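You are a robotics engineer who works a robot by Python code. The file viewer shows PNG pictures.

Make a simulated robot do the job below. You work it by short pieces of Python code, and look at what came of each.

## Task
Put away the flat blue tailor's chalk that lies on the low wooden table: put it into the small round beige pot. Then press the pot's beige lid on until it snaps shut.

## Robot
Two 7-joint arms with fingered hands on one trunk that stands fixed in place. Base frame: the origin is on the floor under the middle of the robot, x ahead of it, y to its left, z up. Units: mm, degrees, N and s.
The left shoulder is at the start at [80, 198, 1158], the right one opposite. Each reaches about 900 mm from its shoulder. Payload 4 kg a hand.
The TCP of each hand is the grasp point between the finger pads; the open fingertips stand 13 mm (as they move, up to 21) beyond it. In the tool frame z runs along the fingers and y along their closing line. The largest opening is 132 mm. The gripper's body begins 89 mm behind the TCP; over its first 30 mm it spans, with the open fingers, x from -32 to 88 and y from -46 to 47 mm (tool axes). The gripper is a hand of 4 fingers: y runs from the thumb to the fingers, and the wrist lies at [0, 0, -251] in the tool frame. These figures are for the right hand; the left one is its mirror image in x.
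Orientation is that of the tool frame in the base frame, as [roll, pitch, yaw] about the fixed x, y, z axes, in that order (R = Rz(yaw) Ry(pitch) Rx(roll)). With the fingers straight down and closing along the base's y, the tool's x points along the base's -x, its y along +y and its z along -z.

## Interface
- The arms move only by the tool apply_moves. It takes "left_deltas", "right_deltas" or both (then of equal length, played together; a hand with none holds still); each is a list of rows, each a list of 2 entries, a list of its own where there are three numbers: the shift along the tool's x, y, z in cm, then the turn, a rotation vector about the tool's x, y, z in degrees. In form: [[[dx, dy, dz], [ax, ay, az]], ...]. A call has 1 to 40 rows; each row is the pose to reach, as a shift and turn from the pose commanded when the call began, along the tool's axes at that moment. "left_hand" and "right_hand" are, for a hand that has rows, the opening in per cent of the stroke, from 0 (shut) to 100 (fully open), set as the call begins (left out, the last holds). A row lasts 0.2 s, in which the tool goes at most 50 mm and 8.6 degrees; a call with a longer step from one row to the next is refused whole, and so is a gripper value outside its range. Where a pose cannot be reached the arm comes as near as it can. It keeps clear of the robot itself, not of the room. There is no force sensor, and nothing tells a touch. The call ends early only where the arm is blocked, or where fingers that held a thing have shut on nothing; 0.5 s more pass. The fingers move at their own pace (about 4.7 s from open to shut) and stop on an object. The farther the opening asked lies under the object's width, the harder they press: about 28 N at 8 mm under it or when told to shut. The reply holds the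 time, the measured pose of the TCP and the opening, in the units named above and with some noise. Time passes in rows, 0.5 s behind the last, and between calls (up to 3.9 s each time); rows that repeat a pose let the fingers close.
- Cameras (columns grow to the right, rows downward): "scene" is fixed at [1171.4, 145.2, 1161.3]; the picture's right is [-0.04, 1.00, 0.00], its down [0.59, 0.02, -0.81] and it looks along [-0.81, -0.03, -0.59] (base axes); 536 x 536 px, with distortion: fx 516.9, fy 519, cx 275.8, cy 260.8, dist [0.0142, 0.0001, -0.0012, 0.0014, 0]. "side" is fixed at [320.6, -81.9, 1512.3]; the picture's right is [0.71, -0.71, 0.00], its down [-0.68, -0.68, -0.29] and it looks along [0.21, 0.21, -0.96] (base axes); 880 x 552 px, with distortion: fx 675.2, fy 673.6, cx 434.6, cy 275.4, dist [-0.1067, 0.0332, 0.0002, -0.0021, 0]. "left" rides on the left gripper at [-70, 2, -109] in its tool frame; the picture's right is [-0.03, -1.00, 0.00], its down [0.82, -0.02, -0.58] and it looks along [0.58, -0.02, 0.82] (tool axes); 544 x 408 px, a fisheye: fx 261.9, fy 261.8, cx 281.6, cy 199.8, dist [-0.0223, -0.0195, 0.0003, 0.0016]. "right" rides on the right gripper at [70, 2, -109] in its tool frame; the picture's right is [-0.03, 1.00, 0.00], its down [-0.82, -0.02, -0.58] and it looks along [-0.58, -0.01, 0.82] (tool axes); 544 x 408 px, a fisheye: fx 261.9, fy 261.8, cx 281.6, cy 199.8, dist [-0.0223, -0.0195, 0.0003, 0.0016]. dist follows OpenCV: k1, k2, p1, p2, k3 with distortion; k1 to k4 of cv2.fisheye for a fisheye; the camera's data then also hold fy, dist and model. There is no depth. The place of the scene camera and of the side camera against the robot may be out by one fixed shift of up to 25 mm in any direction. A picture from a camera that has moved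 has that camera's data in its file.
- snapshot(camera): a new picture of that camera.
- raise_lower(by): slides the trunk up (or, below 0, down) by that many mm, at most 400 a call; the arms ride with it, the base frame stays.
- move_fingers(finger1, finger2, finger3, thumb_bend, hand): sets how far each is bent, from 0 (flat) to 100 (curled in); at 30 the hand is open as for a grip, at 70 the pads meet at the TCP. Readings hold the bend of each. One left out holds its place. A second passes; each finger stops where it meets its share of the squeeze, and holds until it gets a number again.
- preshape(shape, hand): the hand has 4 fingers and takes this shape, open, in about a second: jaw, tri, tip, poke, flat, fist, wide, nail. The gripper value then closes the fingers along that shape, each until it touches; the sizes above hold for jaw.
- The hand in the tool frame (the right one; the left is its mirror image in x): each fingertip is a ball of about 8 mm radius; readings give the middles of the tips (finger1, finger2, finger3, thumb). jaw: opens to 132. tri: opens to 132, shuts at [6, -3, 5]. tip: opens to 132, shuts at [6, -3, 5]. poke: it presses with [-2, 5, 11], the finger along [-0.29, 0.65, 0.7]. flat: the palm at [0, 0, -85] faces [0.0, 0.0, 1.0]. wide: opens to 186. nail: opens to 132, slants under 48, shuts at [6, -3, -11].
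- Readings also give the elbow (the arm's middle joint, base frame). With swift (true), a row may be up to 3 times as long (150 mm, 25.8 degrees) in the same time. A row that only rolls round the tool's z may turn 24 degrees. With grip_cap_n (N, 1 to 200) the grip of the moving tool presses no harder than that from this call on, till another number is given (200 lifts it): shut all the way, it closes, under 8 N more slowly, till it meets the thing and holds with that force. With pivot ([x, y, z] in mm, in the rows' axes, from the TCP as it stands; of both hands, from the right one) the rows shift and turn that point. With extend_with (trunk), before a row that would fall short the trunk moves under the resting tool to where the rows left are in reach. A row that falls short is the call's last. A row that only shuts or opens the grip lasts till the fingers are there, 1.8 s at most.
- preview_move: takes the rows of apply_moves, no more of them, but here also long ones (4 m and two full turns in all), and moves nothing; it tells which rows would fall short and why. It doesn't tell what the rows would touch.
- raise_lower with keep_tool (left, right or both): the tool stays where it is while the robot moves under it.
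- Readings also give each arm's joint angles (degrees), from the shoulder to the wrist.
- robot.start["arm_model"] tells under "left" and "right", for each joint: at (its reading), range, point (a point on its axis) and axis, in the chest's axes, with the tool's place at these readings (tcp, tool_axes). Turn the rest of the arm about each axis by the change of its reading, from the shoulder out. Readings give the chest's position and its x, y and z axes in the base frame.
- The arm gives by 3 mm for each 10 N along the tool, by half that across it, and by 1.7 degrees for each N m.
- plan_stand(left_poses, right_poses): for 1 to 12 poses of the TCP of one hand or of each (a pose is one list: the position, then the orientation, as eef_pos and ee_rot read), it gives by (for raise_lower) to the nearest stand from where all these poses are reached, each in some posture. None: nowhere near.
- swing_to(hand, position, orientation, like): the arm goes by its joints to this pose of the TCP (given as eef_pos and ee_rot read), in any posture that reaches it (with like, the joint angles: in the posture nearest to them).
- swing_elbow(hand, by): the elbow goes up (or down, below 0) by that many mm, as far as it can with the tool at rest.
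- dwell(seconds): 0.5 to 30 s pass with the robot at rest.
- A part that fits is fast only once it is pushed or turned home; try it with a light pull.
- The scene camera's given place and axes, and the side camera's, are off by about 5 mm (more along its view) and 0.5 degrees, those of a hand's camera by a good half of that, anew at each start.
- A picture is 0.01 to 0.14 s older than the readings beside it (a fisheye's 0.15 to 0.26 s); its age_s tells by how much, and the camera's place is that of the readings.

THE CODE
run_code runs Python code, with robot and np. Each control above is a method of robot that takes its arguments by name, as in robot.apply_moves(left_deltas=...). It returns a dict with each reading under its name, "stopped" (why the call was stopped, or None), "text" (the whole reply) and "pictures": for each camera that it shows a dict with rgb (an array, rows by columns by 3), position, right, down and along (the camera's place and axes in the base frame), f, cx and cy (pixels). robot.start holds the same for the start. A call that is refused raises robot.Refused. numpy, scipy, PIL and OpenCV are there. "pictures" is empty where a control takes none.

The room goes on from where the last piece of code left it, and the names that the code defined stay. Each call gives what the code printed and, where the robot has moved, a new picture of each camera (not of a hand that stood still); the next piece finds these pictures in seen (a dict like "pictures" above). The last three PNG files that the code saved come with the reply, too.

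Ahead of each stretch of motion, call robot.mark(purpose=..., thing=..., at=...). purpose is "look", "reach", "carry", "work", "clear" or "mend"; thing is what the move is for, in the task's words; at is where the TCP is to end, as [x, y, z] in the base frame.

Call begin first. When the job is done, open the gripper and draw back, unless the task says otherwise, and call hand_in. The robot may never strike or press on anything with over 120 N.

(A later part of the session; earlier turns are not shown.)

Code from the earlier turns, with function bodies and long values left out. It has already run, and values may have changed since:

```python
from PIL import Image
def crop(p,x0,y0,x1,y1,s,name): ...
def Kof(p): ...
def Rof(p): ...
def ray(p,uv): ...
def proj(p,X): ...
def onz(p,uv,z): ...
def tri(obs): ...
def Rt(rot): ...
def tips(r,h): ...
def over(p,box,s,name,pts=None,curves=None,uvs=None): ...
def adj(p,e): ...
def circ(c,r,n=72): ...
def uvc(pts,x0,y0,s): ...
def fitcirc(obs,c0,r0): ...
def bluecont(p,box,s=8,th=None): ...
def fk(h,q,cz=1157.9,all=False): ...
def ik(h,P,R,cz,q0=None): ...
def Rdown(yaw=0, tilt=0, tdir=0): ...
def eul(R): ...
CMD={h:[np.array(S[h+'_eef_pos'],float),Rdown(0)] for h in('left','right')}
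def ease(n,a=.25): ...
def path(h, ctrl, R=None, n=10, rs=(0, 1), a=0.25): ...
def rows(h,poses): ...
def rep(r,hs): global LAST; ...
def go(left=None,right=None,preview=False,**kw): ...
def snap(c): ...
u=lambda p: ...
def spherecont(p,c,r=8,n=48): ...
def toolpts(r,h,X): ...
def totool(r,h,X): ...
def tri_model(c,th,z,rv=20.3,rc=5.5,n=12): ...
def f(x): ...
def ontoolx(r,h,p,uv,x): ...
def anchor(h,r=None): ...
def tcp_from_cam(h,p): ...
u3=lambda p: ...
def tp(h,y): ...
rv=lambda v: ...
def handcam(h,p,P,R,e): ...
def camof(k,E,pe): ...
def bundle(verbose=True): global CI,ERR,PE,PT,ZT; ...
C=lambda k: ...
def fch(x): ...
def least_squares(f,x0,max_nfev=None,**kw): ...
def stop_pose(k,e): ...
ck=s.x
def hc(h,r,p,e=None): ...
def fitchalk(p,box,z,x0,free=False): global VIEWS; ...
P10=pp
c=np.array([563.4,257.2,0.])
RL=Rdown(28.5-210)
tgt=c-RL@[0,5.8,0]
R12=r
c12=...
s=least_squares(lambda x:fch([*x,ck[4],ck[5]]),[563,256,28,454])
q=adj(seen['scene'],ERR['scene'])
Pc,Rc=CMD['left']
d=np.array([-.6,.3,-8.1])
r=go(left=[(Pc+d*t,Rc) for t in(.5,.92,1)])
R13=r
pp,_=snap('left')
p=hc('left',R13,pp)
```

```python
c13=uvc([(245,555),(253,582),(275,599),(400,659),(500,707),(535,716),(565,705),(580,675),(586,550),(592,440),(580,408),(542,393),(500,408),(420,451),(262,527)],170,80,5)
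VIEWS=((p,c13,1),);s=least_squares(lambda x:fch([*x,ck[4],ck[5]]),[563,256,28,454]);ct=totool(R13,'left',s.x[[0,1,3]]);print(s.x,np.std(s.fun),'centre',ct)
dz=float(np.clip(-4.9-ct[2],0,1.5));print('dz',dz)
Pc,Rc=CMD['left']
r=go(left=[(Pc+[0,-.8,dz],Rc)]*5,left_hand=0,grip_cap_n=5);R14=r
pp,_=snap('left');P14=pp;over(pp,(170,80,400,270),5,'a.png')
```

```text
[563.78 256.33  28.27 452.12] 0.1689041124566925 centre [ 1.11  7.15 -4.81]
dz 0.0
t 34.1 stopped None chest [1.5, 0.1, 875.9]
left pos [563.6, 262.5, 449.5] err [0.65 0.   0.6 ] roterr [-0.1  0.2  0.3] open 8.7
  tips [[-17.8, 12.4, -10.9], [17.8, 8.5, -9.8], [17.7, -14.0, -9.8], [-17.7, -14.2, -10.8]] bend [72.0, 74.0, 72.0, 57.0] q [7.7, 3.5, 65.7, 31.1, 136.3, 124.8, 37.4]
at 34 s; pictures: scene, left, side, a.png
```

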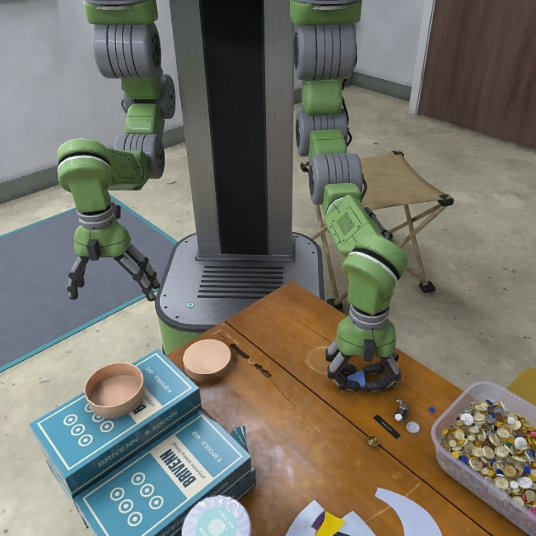

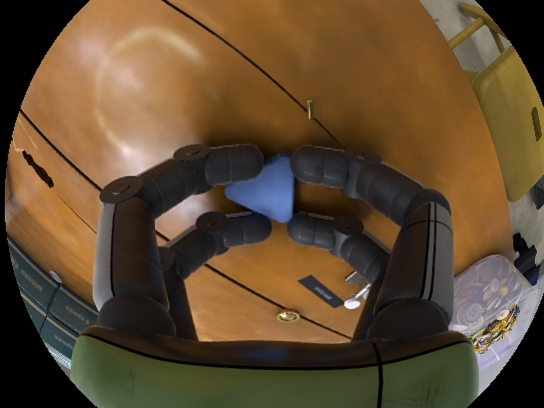

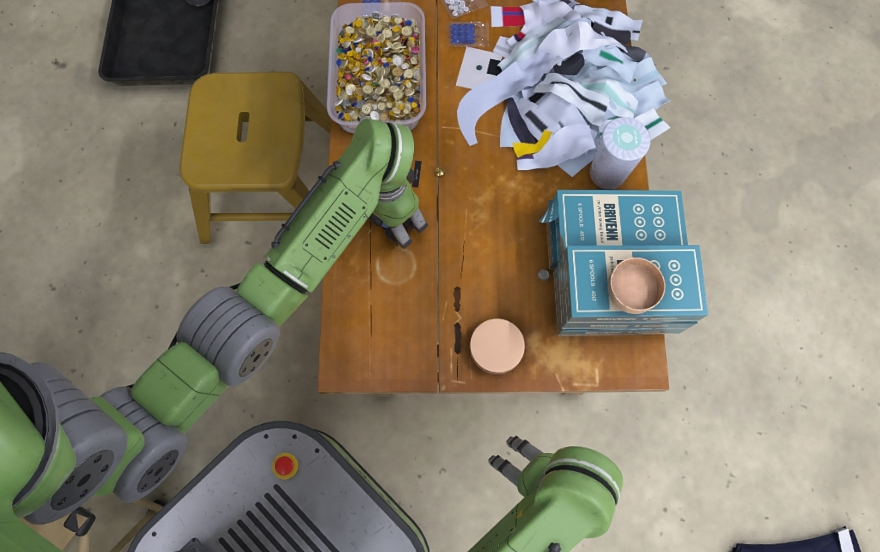

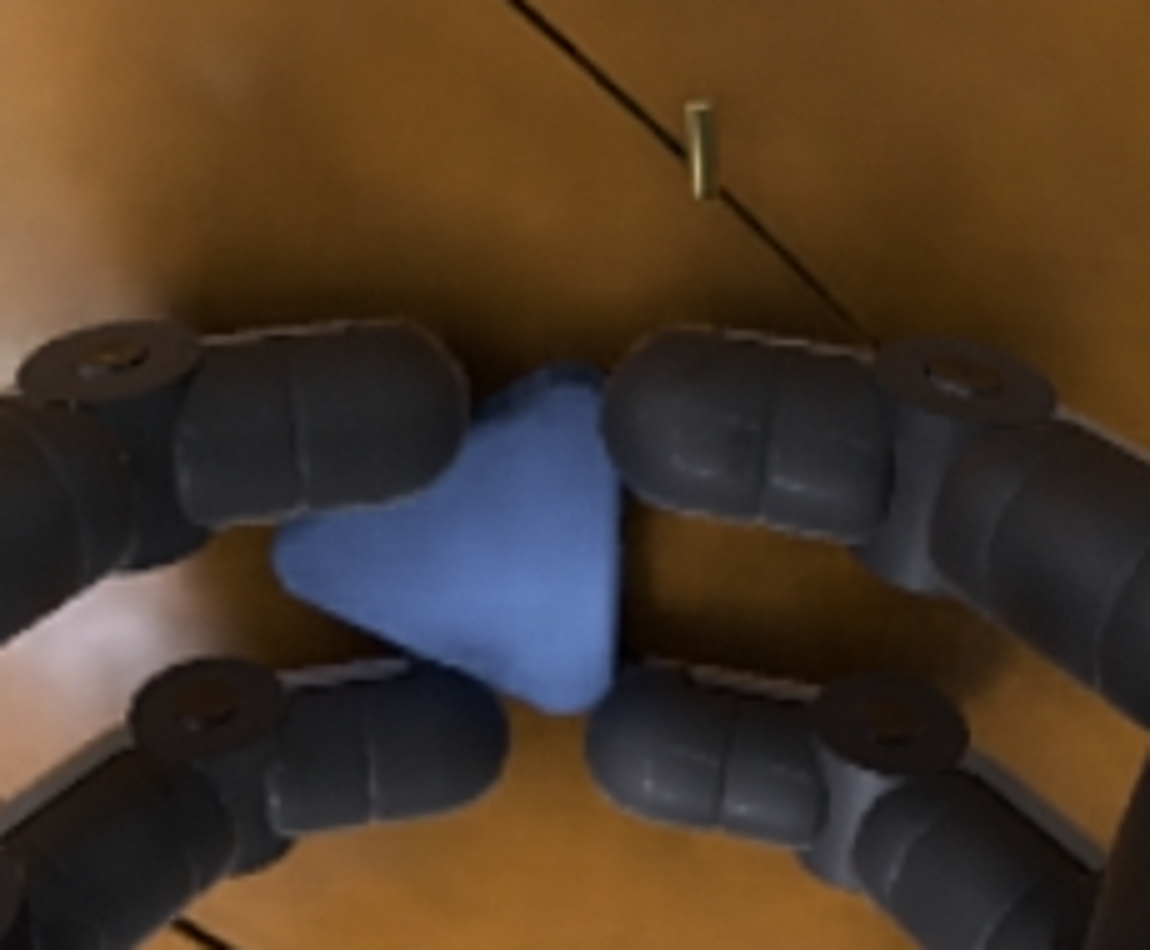

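```python
robot.mark(purpose='carry',thing="flat blue tailor's chalk",at=[708,-98,595])
Pc,Rc=CMD['left']
r=go(left=[(Pc+[0,0,z],Rc) for z in(1.2,3,6,11,17)]);R15=r
pp,_=snap('left');over(pp,(170,80,400,270),5,'a.png');P15=pp
```

```text
t 35.6 stopped None chest [1.6, 0.2, 875.8]
left pos [563.4, 262.5, 465.0] err [ 0.45  0.   -0.9 ] roterr [-0.1  0.1  0.3] open 8.8
  tips [[-18.7, 12.7, -9.9], [17.8, 8.5, -9.8], [17.7, -14.0, -9.8], [-17.7, -14.2, -10.8]] bend [72.0, 74.0, 72.0, 57.0] q [7.7, 3.3, 68.2, 30.5, 134.5, 127.7, 35.6]
at 36 s; pictures: scene, left, side, a.png
```

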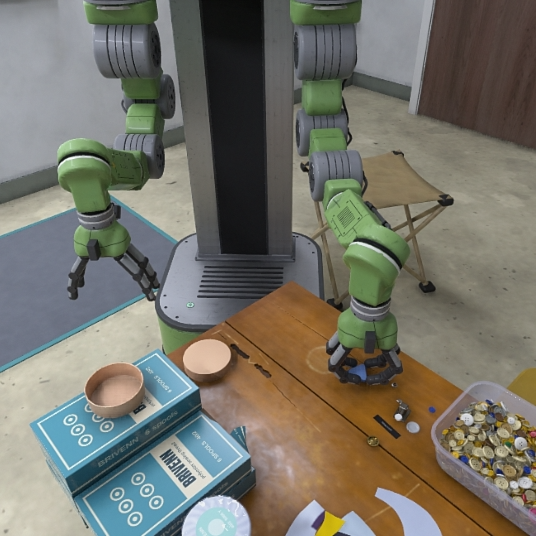

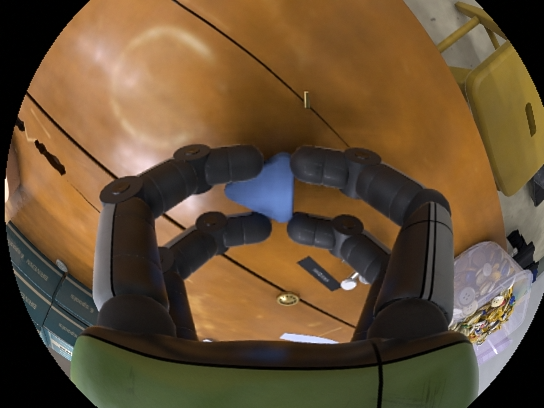

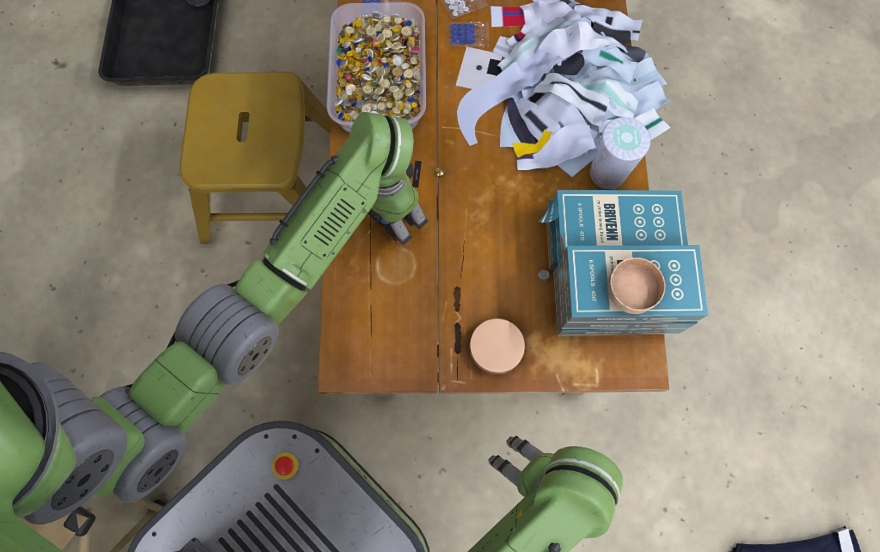

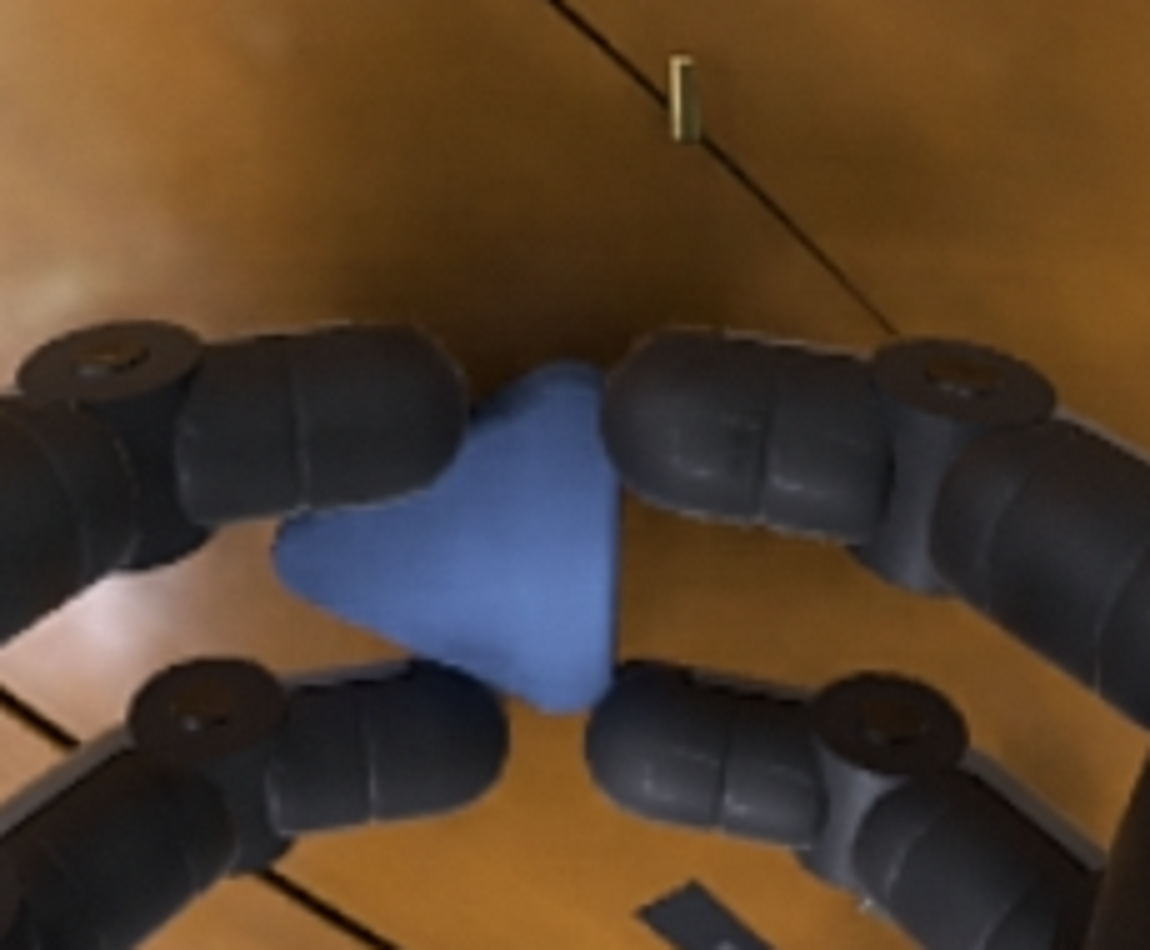

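```python
pot_sc=uvc([(257,360),(400,249),(496,320),(340,428),(440,398),(300,285),(465,267),(280,408)],20,300,4);pot_sd=uvc([(681,252),(790,149),(902,260),(790,364)],440,220,4)
lid_sc=uvc([(652,236),(760,156),(845,215),(735,297)],20,300,4);lid_sd=uvc([(121,501),(230,394),(340,503),(232,609)],440,220,4)
POT,e=fitcirc([(C('sc'),pot_sc),(C('sd'),pot_sd)],[705,-97,595],38);print(POT,e)
LID,e=fitcirc([(C('sc'),lid_sc),(C('sd'),lid_sd)],[530,-7,465],40);print(LID,e)
print([PT[n] for n in('bx1','bx2','bx3','bx4')])
RP=Rdown(-205,13.5,-25)
pl=path('left',[[563,258,600],[620,60,665],[POT[0],POT[1],630]],RP,n=20,rs=(.1,.9),a=.3)
for x,R in pl[::2]+pl[-1:]: print(x,ik('left',x,R,876,R15['left_joint angles']))
print(ik('left',[POT[0]+3,POT[1],593],RP,876,R15['left_joint angles']))
go(left=pl+[(np.array([POT[0]+3,POT[1],593]),RP)],preview=True)
W=Image.new('RGB',(1680,840));cv=[circ(POT[:3],POT[3]),circ(LID[:3],LID[3])]
W.paste(over(adj(seen['scene'],ERR['scene']),(70,300,238,468),5,None,curves=cv),(0,0));W.paste(over(adj(seen['side'],ERR['side']),(462,200,672,410),4,None,curves=cv),(840,0));W.save('b.png')
```

```text
[707.77 -98.51 599.35  39.38] 0.5027025015590247
[530.54  -7.38 469.84  42.7 ] 0.14244158684624264
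[array([614.51, -62.64, 571.23]), array([ 756.51, -202.13,  572.26]), array([689.5 ,  12.99, 572.19]), array([ 830.4 , -126.29,  572.76])]
[562.97 262.31 469.82] (array([  7.67,   3.53,  68.6 ,  30.16, 134.18, 128.16,  35.  ]), 0.0)
[564.22 257.16 499.05] (array([  7.05,   4.05,  72.96,  28.03, 131.12, 132.82,  32.56]), 0.0)
[571.01 233.81 544.18] (array([  4.48,   5.4 ,  79.19,  24.64, 127.92, 138.08,  29.24]), 0.0)
[584.58 191.31 583.79] (array([ -0.19,   9.23,  81.85,  21.72, 126.36, 140.97,  28.29]), 0.0)
[602.14 140.64 610.99] (array([ -5.61,  15.4 ,  79.35,  20.39, 126.39, 141.29,  29.84]), 0.0)
[622.42  86.66 628.24] (array([-10.98,  23.23,  72.53,  20.49, 127.97, 139.15,  33.05]), 0.0)
[644.93  31.57 637.32] (array([-15.91,  32.49,  62.28,  21.04, 131.24, 134.25,  37.59]), 0.0)
[669.38 -23.04 639.18] (array([-20.21,  43.39,  49.09,  20.78, 136.15, 126.25,  43.2 ]), 0.0)
[692.09 -69.17 635.29] (array([-23.4 ,  56.2 ,  33.13,  19.2 , 141.27, 116.79,  49.36]), 0.0)
[705.91 -95.14 630.73] (array([-25.06,  68.86,  16.8 ,  17.84, 144.71, 109.49,  54.76]), 0.0)
[707.77 -98.51 630.  ] (array([-25.26,  71.15,  13.73,  17.72, 145.28, 108.24,  55.59]), 0.0)
(array([-25.15,  71.23,   9.04,  17.95, 148.18, 102.19,  58.35]), 0.0)
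every row is in reach
left fingertips at the last pose, as now bent (base frame): [[688.0, -102.0, 599.0], [722.0, -113.0, 607.0], [732.0, -92.0, 607.0], [700.0, -77.0, 600.0]]
at 36 s; pictures: scene, side, b.png
```

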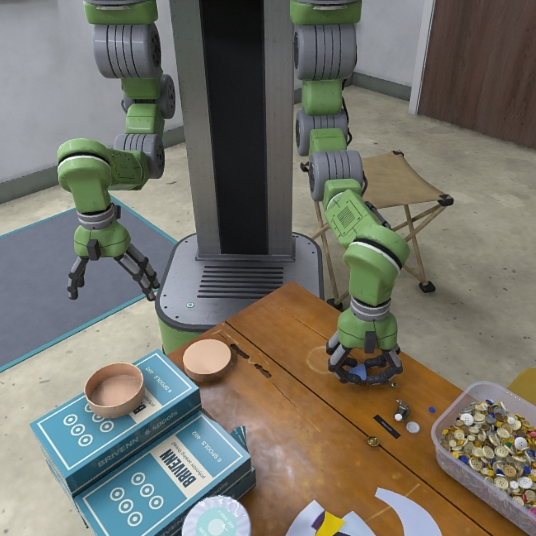

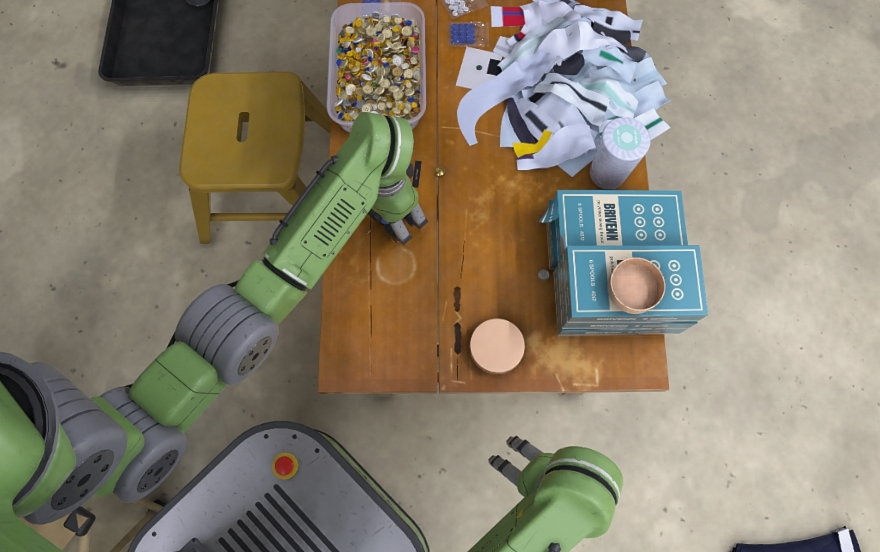

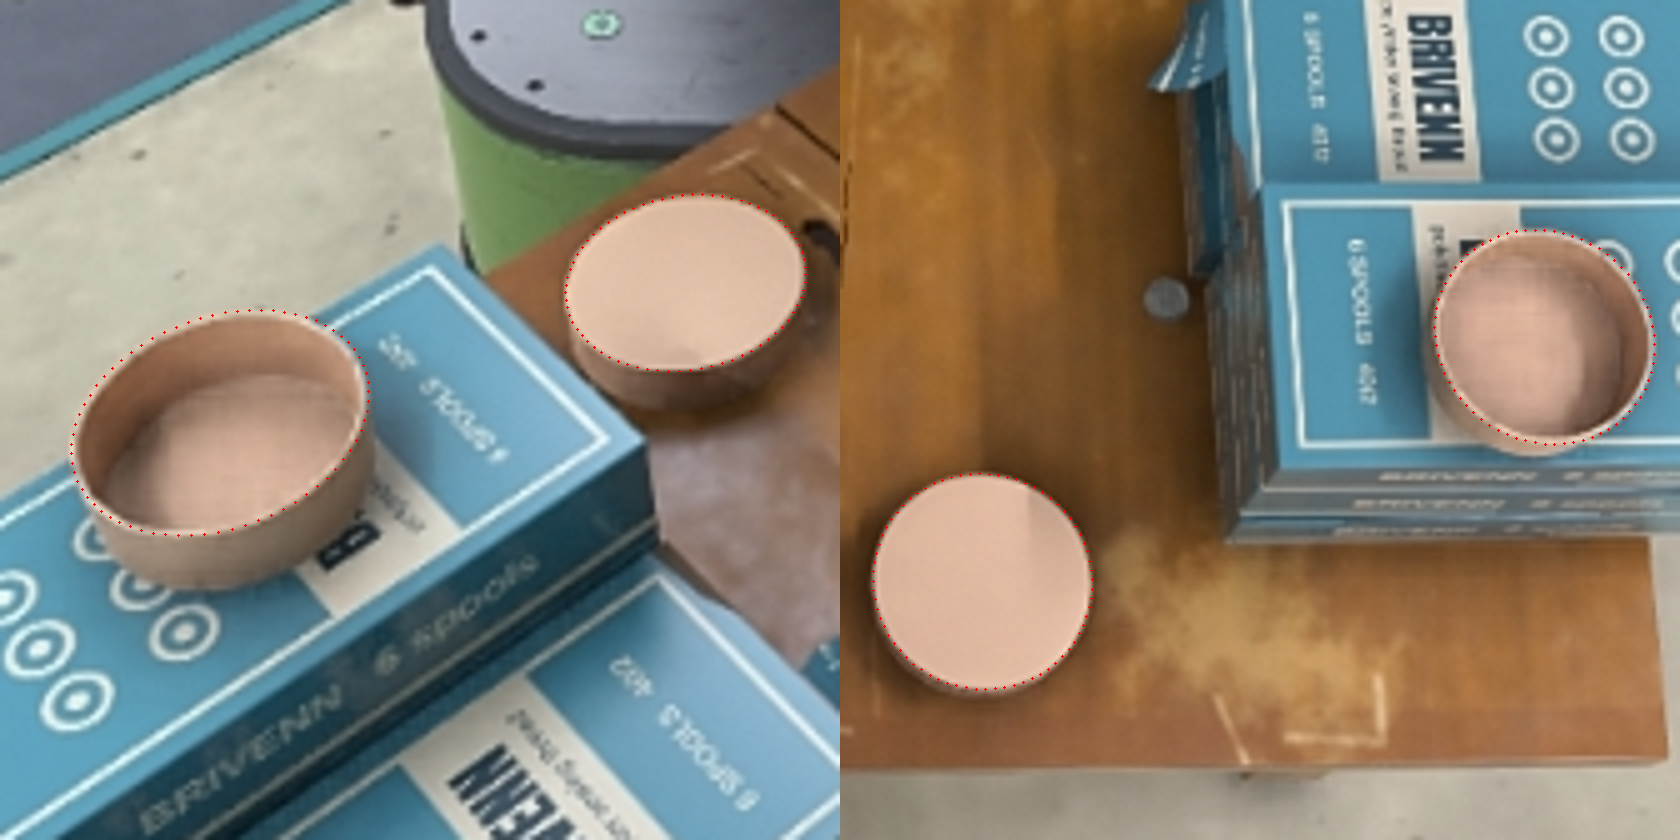

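```python
pl=path('left',[[563,258,600],[650,10,680],[POT[0]+1,POT[1],620]],RP,n=21,rs=(.1,.9),a=.35)
r=go(left=pl);R16=r
pp,_=snap('left');P16=pp;p=hc('left',R16,pp)
over(p,(150,40,420,280),4,'a.png',curves=[circ(POT[:3],POT[3])])
```

```text
t 40.8 stopped None chest [1.5, -0.4, 878.1]
left pos [711.6, -96.9, 619.5] err [ 2.83  1.61 -0.5 ] roterr [-0.    0.22  0.28] open 8.8
  tips [[-18.1, 12.7, -11.0], [17.8, 8.5, -9.8], [17.7, -14.0, -9.8], [-17.7, -14.2, -10.8]] bend [72.0, 74.0, 72.0, 57.0] q [-25.1, 70.9, 13.3, 17.0, 146.2, 106.4, 56.5]
at 41 s; pictures: scene, left, side, a.png
```

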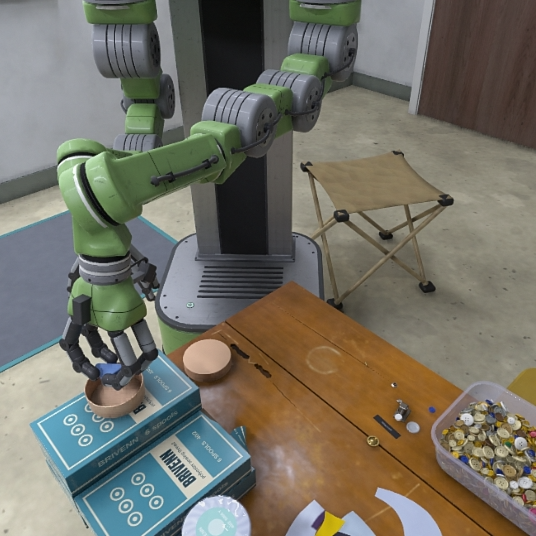

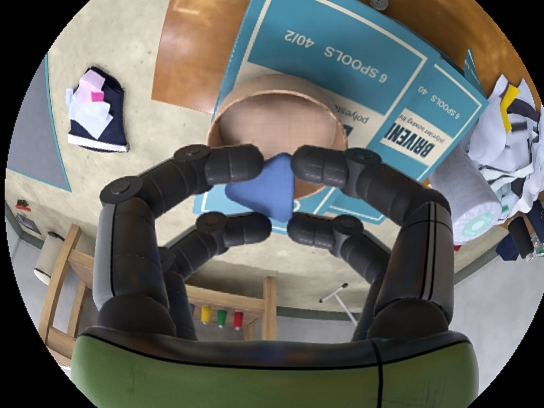

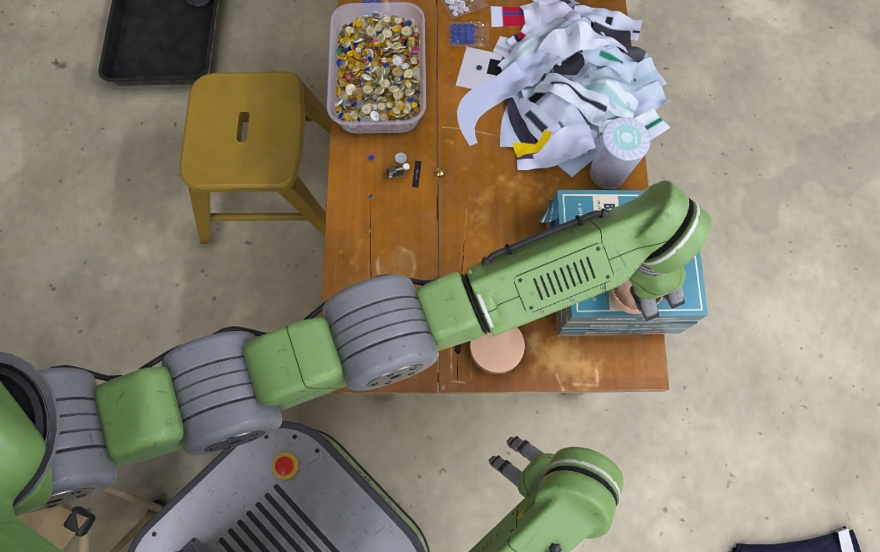

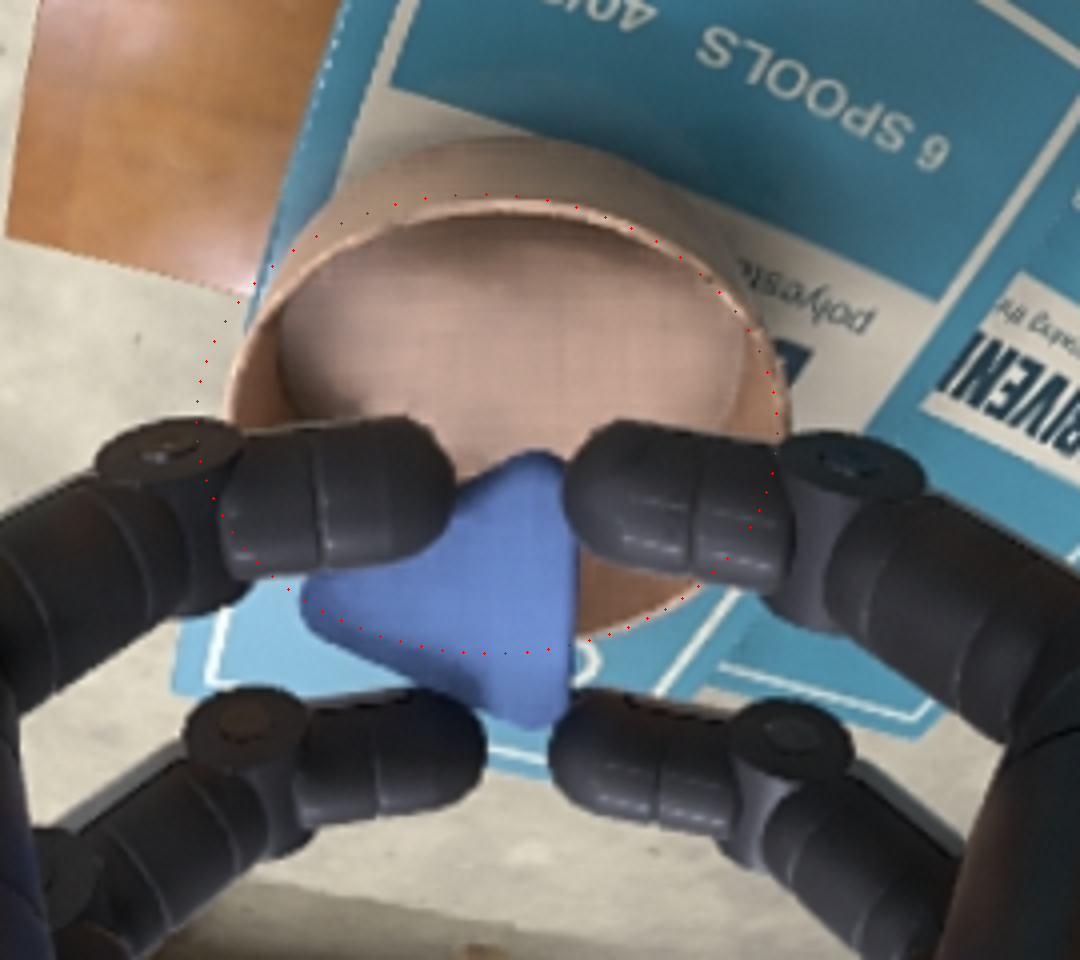

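```python
rim16=uvc([(226,410),(238,350),(280,283),(350,232),(430,206),(510,198),(590,207),(660,238),(730,291),(775,355),(791,410),(690,597),(600,636)],150,40,4)
def f(x): return np.linalg.norm(onz(p,rim16,x[2])[:,:2]-x[:2],axis=1)-39
s=least_squares(f,POT[:3]);print(s.x,np.std(s.fun),tcp_from_cam('left',P16),fk('left',R16['left_joint angles'],R16['chest position'][2])[0])
def clr(P,R,y):
    X=(circ([709,-97.7,599.5],38,180)-P)@R;X=np.c_[np.abs(np.abs(X[:,0])-18),np.abs(X[:,1]),X[:,2]]
    A=np.array([0,y,-11]);B=np.array([0,y+19,-19.5]);t=np.clip((X-A)@(B-A)/((B-A)@(B-A)),0,1)
    d1=np.linalg.norm(X-A-t[:,None]*(B-A),axis=1)-8.5
    d2=np.hypot(np.maximum(X[:,0]-9,0),np.maximum(np.linalg.norm(X[:,1:]-B[1:],axis=1)-7.5,0))
    return min(d1.min(),d2.min())-1
dr=np.array([np.cos(np.radians(-25)),np.sin(np.radians(-25)),0])
for o in(0,3,6,9): print(o,[(z,round(clr(np.array([709,-97.7,z])+o*dr,RP,16),1)) for z in(598,596,594,592)])
```

```text
[709.71 -96.36 597.43] 0.21065068357311428 (array([708.46, -96.01, 620.1 ]), array([179.78, -13.35, -24.73])) [708.84 -96.93 621.74]
0 [(598, np.float64(0.9)), (596, np.float64(-0.9)), (594, np.float64(-2.7)), (592, np.float64(-4.5))]
3 [(598, np.float64(1.7)), (596, np.float64(-0.1)), (594, np.float64(-1.9)), (592, np.float64(-3.7))]
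6 [(598, np.float64(2.3)), (596, np.float64(0.5)), (594, np.float64(-1.3)), (592, np.float64(-3.1))]
9 [(598, np.float64(2.9)), (596, np.float64(1.1)), (594, np.float64(-0.8)), (592, np.float64(-2.6))]
at 41 s; pictures: none, as the robot has not moved
```

```python
Pc,Rc=CMD['left']
r=go(left=path('left',[Pc+[1.5,-1.2,-22]],n=5,a=.5))
if not r['stopped']:
    robot.mark(purpose='clear',thing="flat blue tailor's chalk",at=[711,-98,598])
    Pc,Rc=CMD['left'];r=go(left=[(Pc,Rc)],left_hand=14)
R17=r
pp,_=snap('left');P17=pp;p=hc('left',R17,pp)
over(p,(150,60,420,300),4,'a.png',curves=[circ(POT[:3],POT[3])])
```

```text
t 42.1 stopped None chest [1.5, -0.4, 878.1]
left pos [711.6, -100.3, 599.3] err [ 1.33 -0.59  1.3 ] roterr [-0.    0.22  0.18] open 8.8
  tips [[-18.1, 12.7, -11.0], [17.8, 8.5, -9.8], [17.7, -14.0, -9.8], [-17.7, -14.2, -10.8]] bend [72.0, 74.0, 72.0, 57.0] q [-25.2, 71.8, 9.1, 17.7, 147.9, 102.8, 58.3]
t 43.5 stopped None chest [1.5, -0.4, 878.1]
left pos [711.5, -100.2, 599.2] err [ 1.23 -0.49  1.2 ] roterr [-0.    0.22  0.18] open 18.3
  tips [[-18.7, 18.5, -9.9], [18.8, 16.8, -10.5], [17.4, -16.5, -10.1], [-18.4, -18.1, -11.0]] bend [70.0, 70.0, 70.0, 54.0] q [-25.2, 71.7, 9.2, 17.7, 147.9, 102.8, 58.3]
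at 43 s; pictures: scene, left, side, a.png
```

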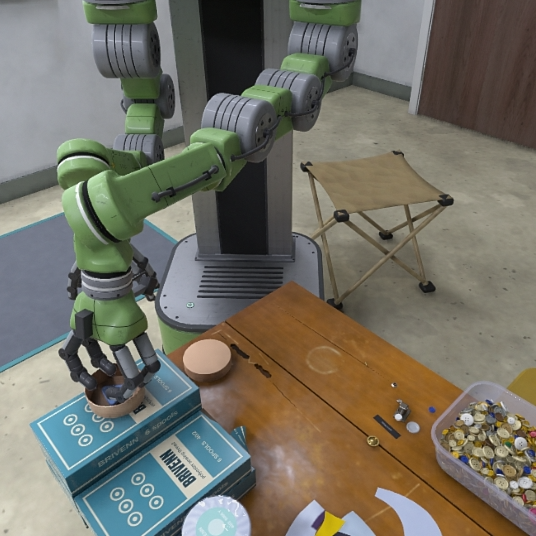

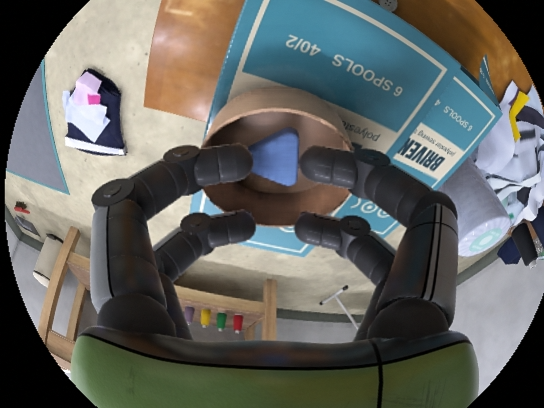

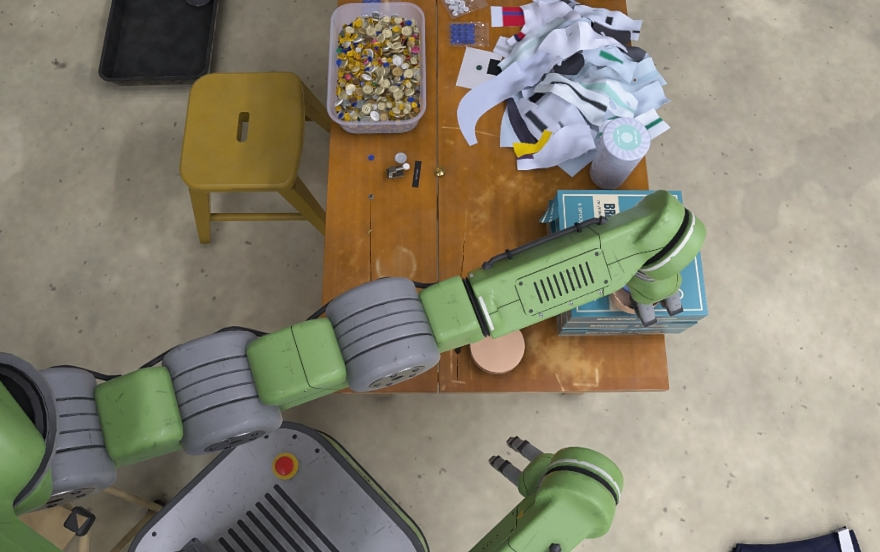

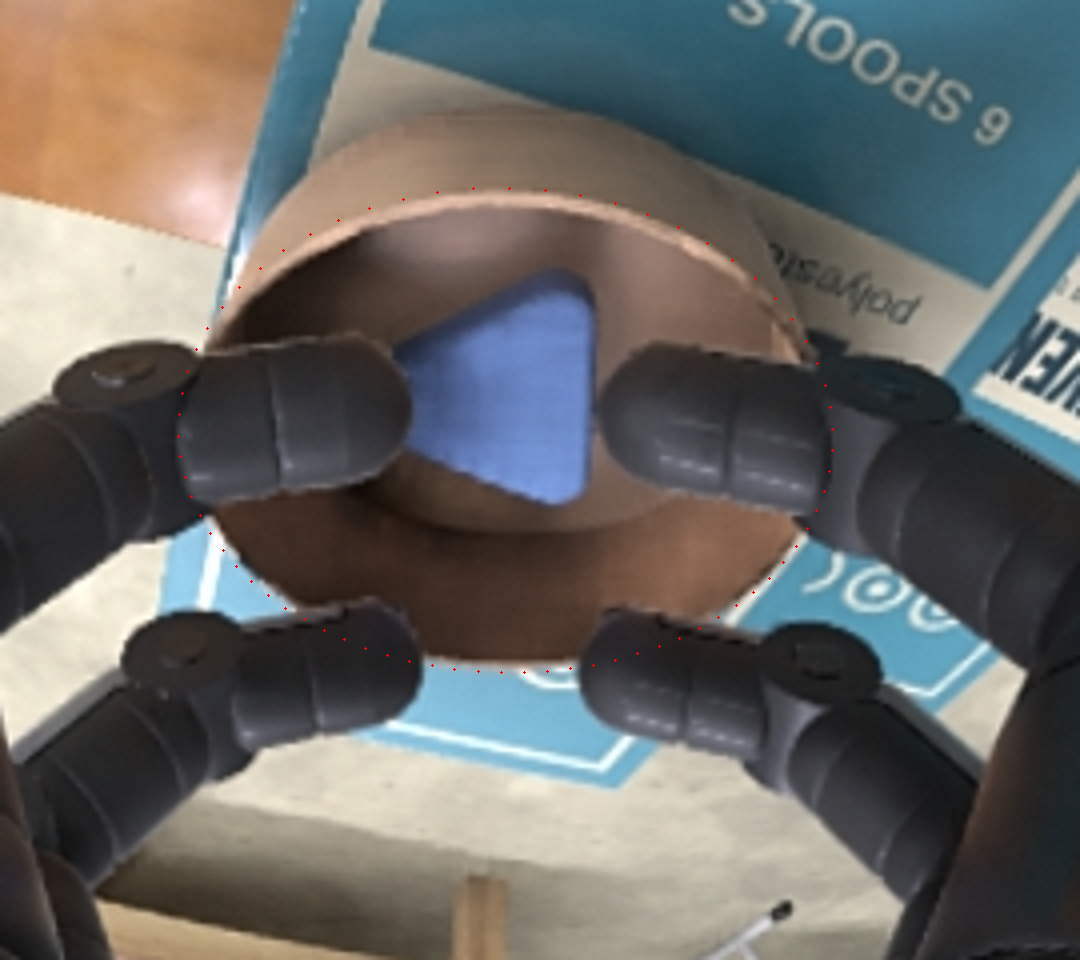

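```python
CMD['right']=[np.array([414.5,-196.7,525.9]),Rdown(0)]
pl=path('left',[[700,-94,680],[620,80,680],[500,330,620]],Rdown(-163),n=16,rs=(.2,1),a=.3)
RR=Rdown(-10)
pr=path('right',[[500,-50,540],[LID[0],LID[1],510]],RR,n=13,a=.45)
pl2=pl+[pl[-1]]*5;pr2=[tuple(CMD['right'])]*8+pr
def armpts(h,x,R,q0):
    q,e=ik(h,x,R,878,q0);P,_,J=fk(h,q,878,True);J=np.r_[J[1:6],[P]];return np.concatenate([np.linspace(a,b,8) for a,b in zip(J[:-1],J[1:])]),e
out=[]
for (a,Ra),(b,Rb) in zip(pl2,pr2):
    A,e=armpts('left',a,Ra,R17['left_joint angles']);B,e2=armpts('right',b,Rb,[-10,0,60,50,125,140,50]);out.append((int(np.linalg.norm(A[:,None]-B[None],axis=2).min()),e,e2))
print(out)
if min(o[0] for o in out)>190 and max(o[1] for o in out)<1:
    robot.mark(purpose='reach',thing="the pot's beige lid",at=[530,-7,467])
    r=go(left=pl2,right=pr2,right_hand=76);R18=r
    P18,_=snap('right');p=hc('right',R18,P18)
    over(p,(60,20,500,350),3,'a.png',curves=[circ(LID[:3],LID[3])]+[spherecont(p,t,7.5) for t in tips(R18,'right')],pts=[PT[n] for n in('t_b1','t_b2','grey','bx1','t_crack')])
```

```text
[(218, 0.0, 0.0), (222, 0.0, 0.0), (233, 0.0, 0.0), (251, 0.0, 0.0), (272, 0.0, 0.0), (294, 0.0, 0.0), (316, 0.0, 0.0), (340, 0.0, 0.0), (361, 0.0, 0.0), (375, 0.0, 0.0), (385, 0.0, 0.0), (391, 0.0, 0.0), (389, 3.4, 0.0), (385, 6.2, 0.0), (381, 7.1, 0.0), (376, 7.3, 0.0), (361, 7.3, 0.0), (349, 7.3, 0.0), (341, 7.3, 0.0), (336, 7.3, 0.0), (335, 7.3, 0.0)]
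at 43 s; pictures: none, as the robot has not moved
```

```python
pl=path('left',[[700,-94,680],[620,80,670],[520,320,570]],Rdown(-164),n=16,rs=(.2,1),a=.3)
pl2=pl+[pl[-1]]*5;out=[]
for (a,Ra),(b,Rb) in zip(pl2,pr2):
    A,e=armpts('left',a,Ra,R17['left_joint angles']);B,e2=armpts('right',b,Rb,[-10,0,60,50,125,140,50]);out.append((int(np.linalg.norm(A[:,None]-B[None],axis=2).min()),e,e2))
print(out);print(np.array([x for x,_ in pl]))
if min(o[0] for o in out)>190 and max(o[1] for o in out)<1:
    robot.mark(purpose='reach',thing="the pot's beige lid",at=[530,-7,467])
    r=go(left=pl2,right=pr2,right_hand=76);R18=r
    P18,_=snap('right');p=hc('right',R18,P18)
    over(p,(60,20,500,350),3,'a.png',curves=[circ(LID[:3],LID[3])]+[spherecont(p,t,7.5) for t in tips(R18,'right')],pts=[PT[n] for n in('t_b1','t_b2','grey','bx1','t_crack')])
```

```text
[(218, 0.0, 0.0), (222, 0.0, 0.0), (233, 0.0, 0.0), (250, 0.0, 0.0), (270, 0.0, 0.0), (291, 0.0, 0.0), (313, 0.0, 0.0), (336, 0.0, 0.0), (355, 0.0, 0.0), (369, 0.0, 0.0), (379, 0.0, 0.0), (385, 0.0, 0.0), (388, 0.0, 0.0), (385, 0.0, 0.0), (378, 0.0, 0.0), (365, 0.0, 0.0), (349, 0.0, 0.0), (336, 0.0, 0.0), (326, 0.0, 0.0), (321, 0.0, 0.0), (319, 0.0, 0.0)]
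[[709.31 -98.91 604.31]
 [704.71 -92.33 620.99]
 [693.94 -72.67 638.74]
 [678.72 -41.95 649.36]
 [662.02  -6.54 652.92]
 [645.49  29.54 651.72]
 [629.31  65.54 647.41]
 [613.44 101.35 640.87]
 [597.87 136.93 632.59]
 [582.57 172.27 622.91]
 [567.51 207.37 612.04]
 [552.81 241.91 600.24]
 [539.55 273.32 588.64]
 [529.04 298.35 578.85]
 [522.31 314.45 572.3 ]
 [520.   320.   570.  ]]
t 48.7 stopped None chest [1.5, 0.5, 880.4]
left pos [520.3, 319.4, 570.5] err [ 0.3 -0.6  0.5] roterr [-0.18  0.26  0.2 ] open 18.6
  tips [[-18.7, 18.5, -9.9], [17.5, 16.4, -10.6], [17.4, -16.5, -10.1], [-18.0, -18.0, -10.0]] bend [70.0, 70.0, 70.0, 54.0] q [15.5, -2.7, 87.2, 29.4, 117.2, 151.3, 27.8]
right pos [530.0, -9.2, 509.7] err [-0.54 -1.82 -0.3 ] roterr [-0.08  0.12  0.2 ] open 98.7
  tips [[18.0, 58.0, 4.5], [-18.0, 57.8, 5.6], [-17.9, -57.9, 4.9], [18.3, -58.1, 6.2]] bend [40.0, 40.0, 40.0, 41.0] q [-22.8, 12.4, 45.7, 58.5, 110.6, 158.6, 53.2]
at 49 s; pictures: scene, right, left, side, a.png
```

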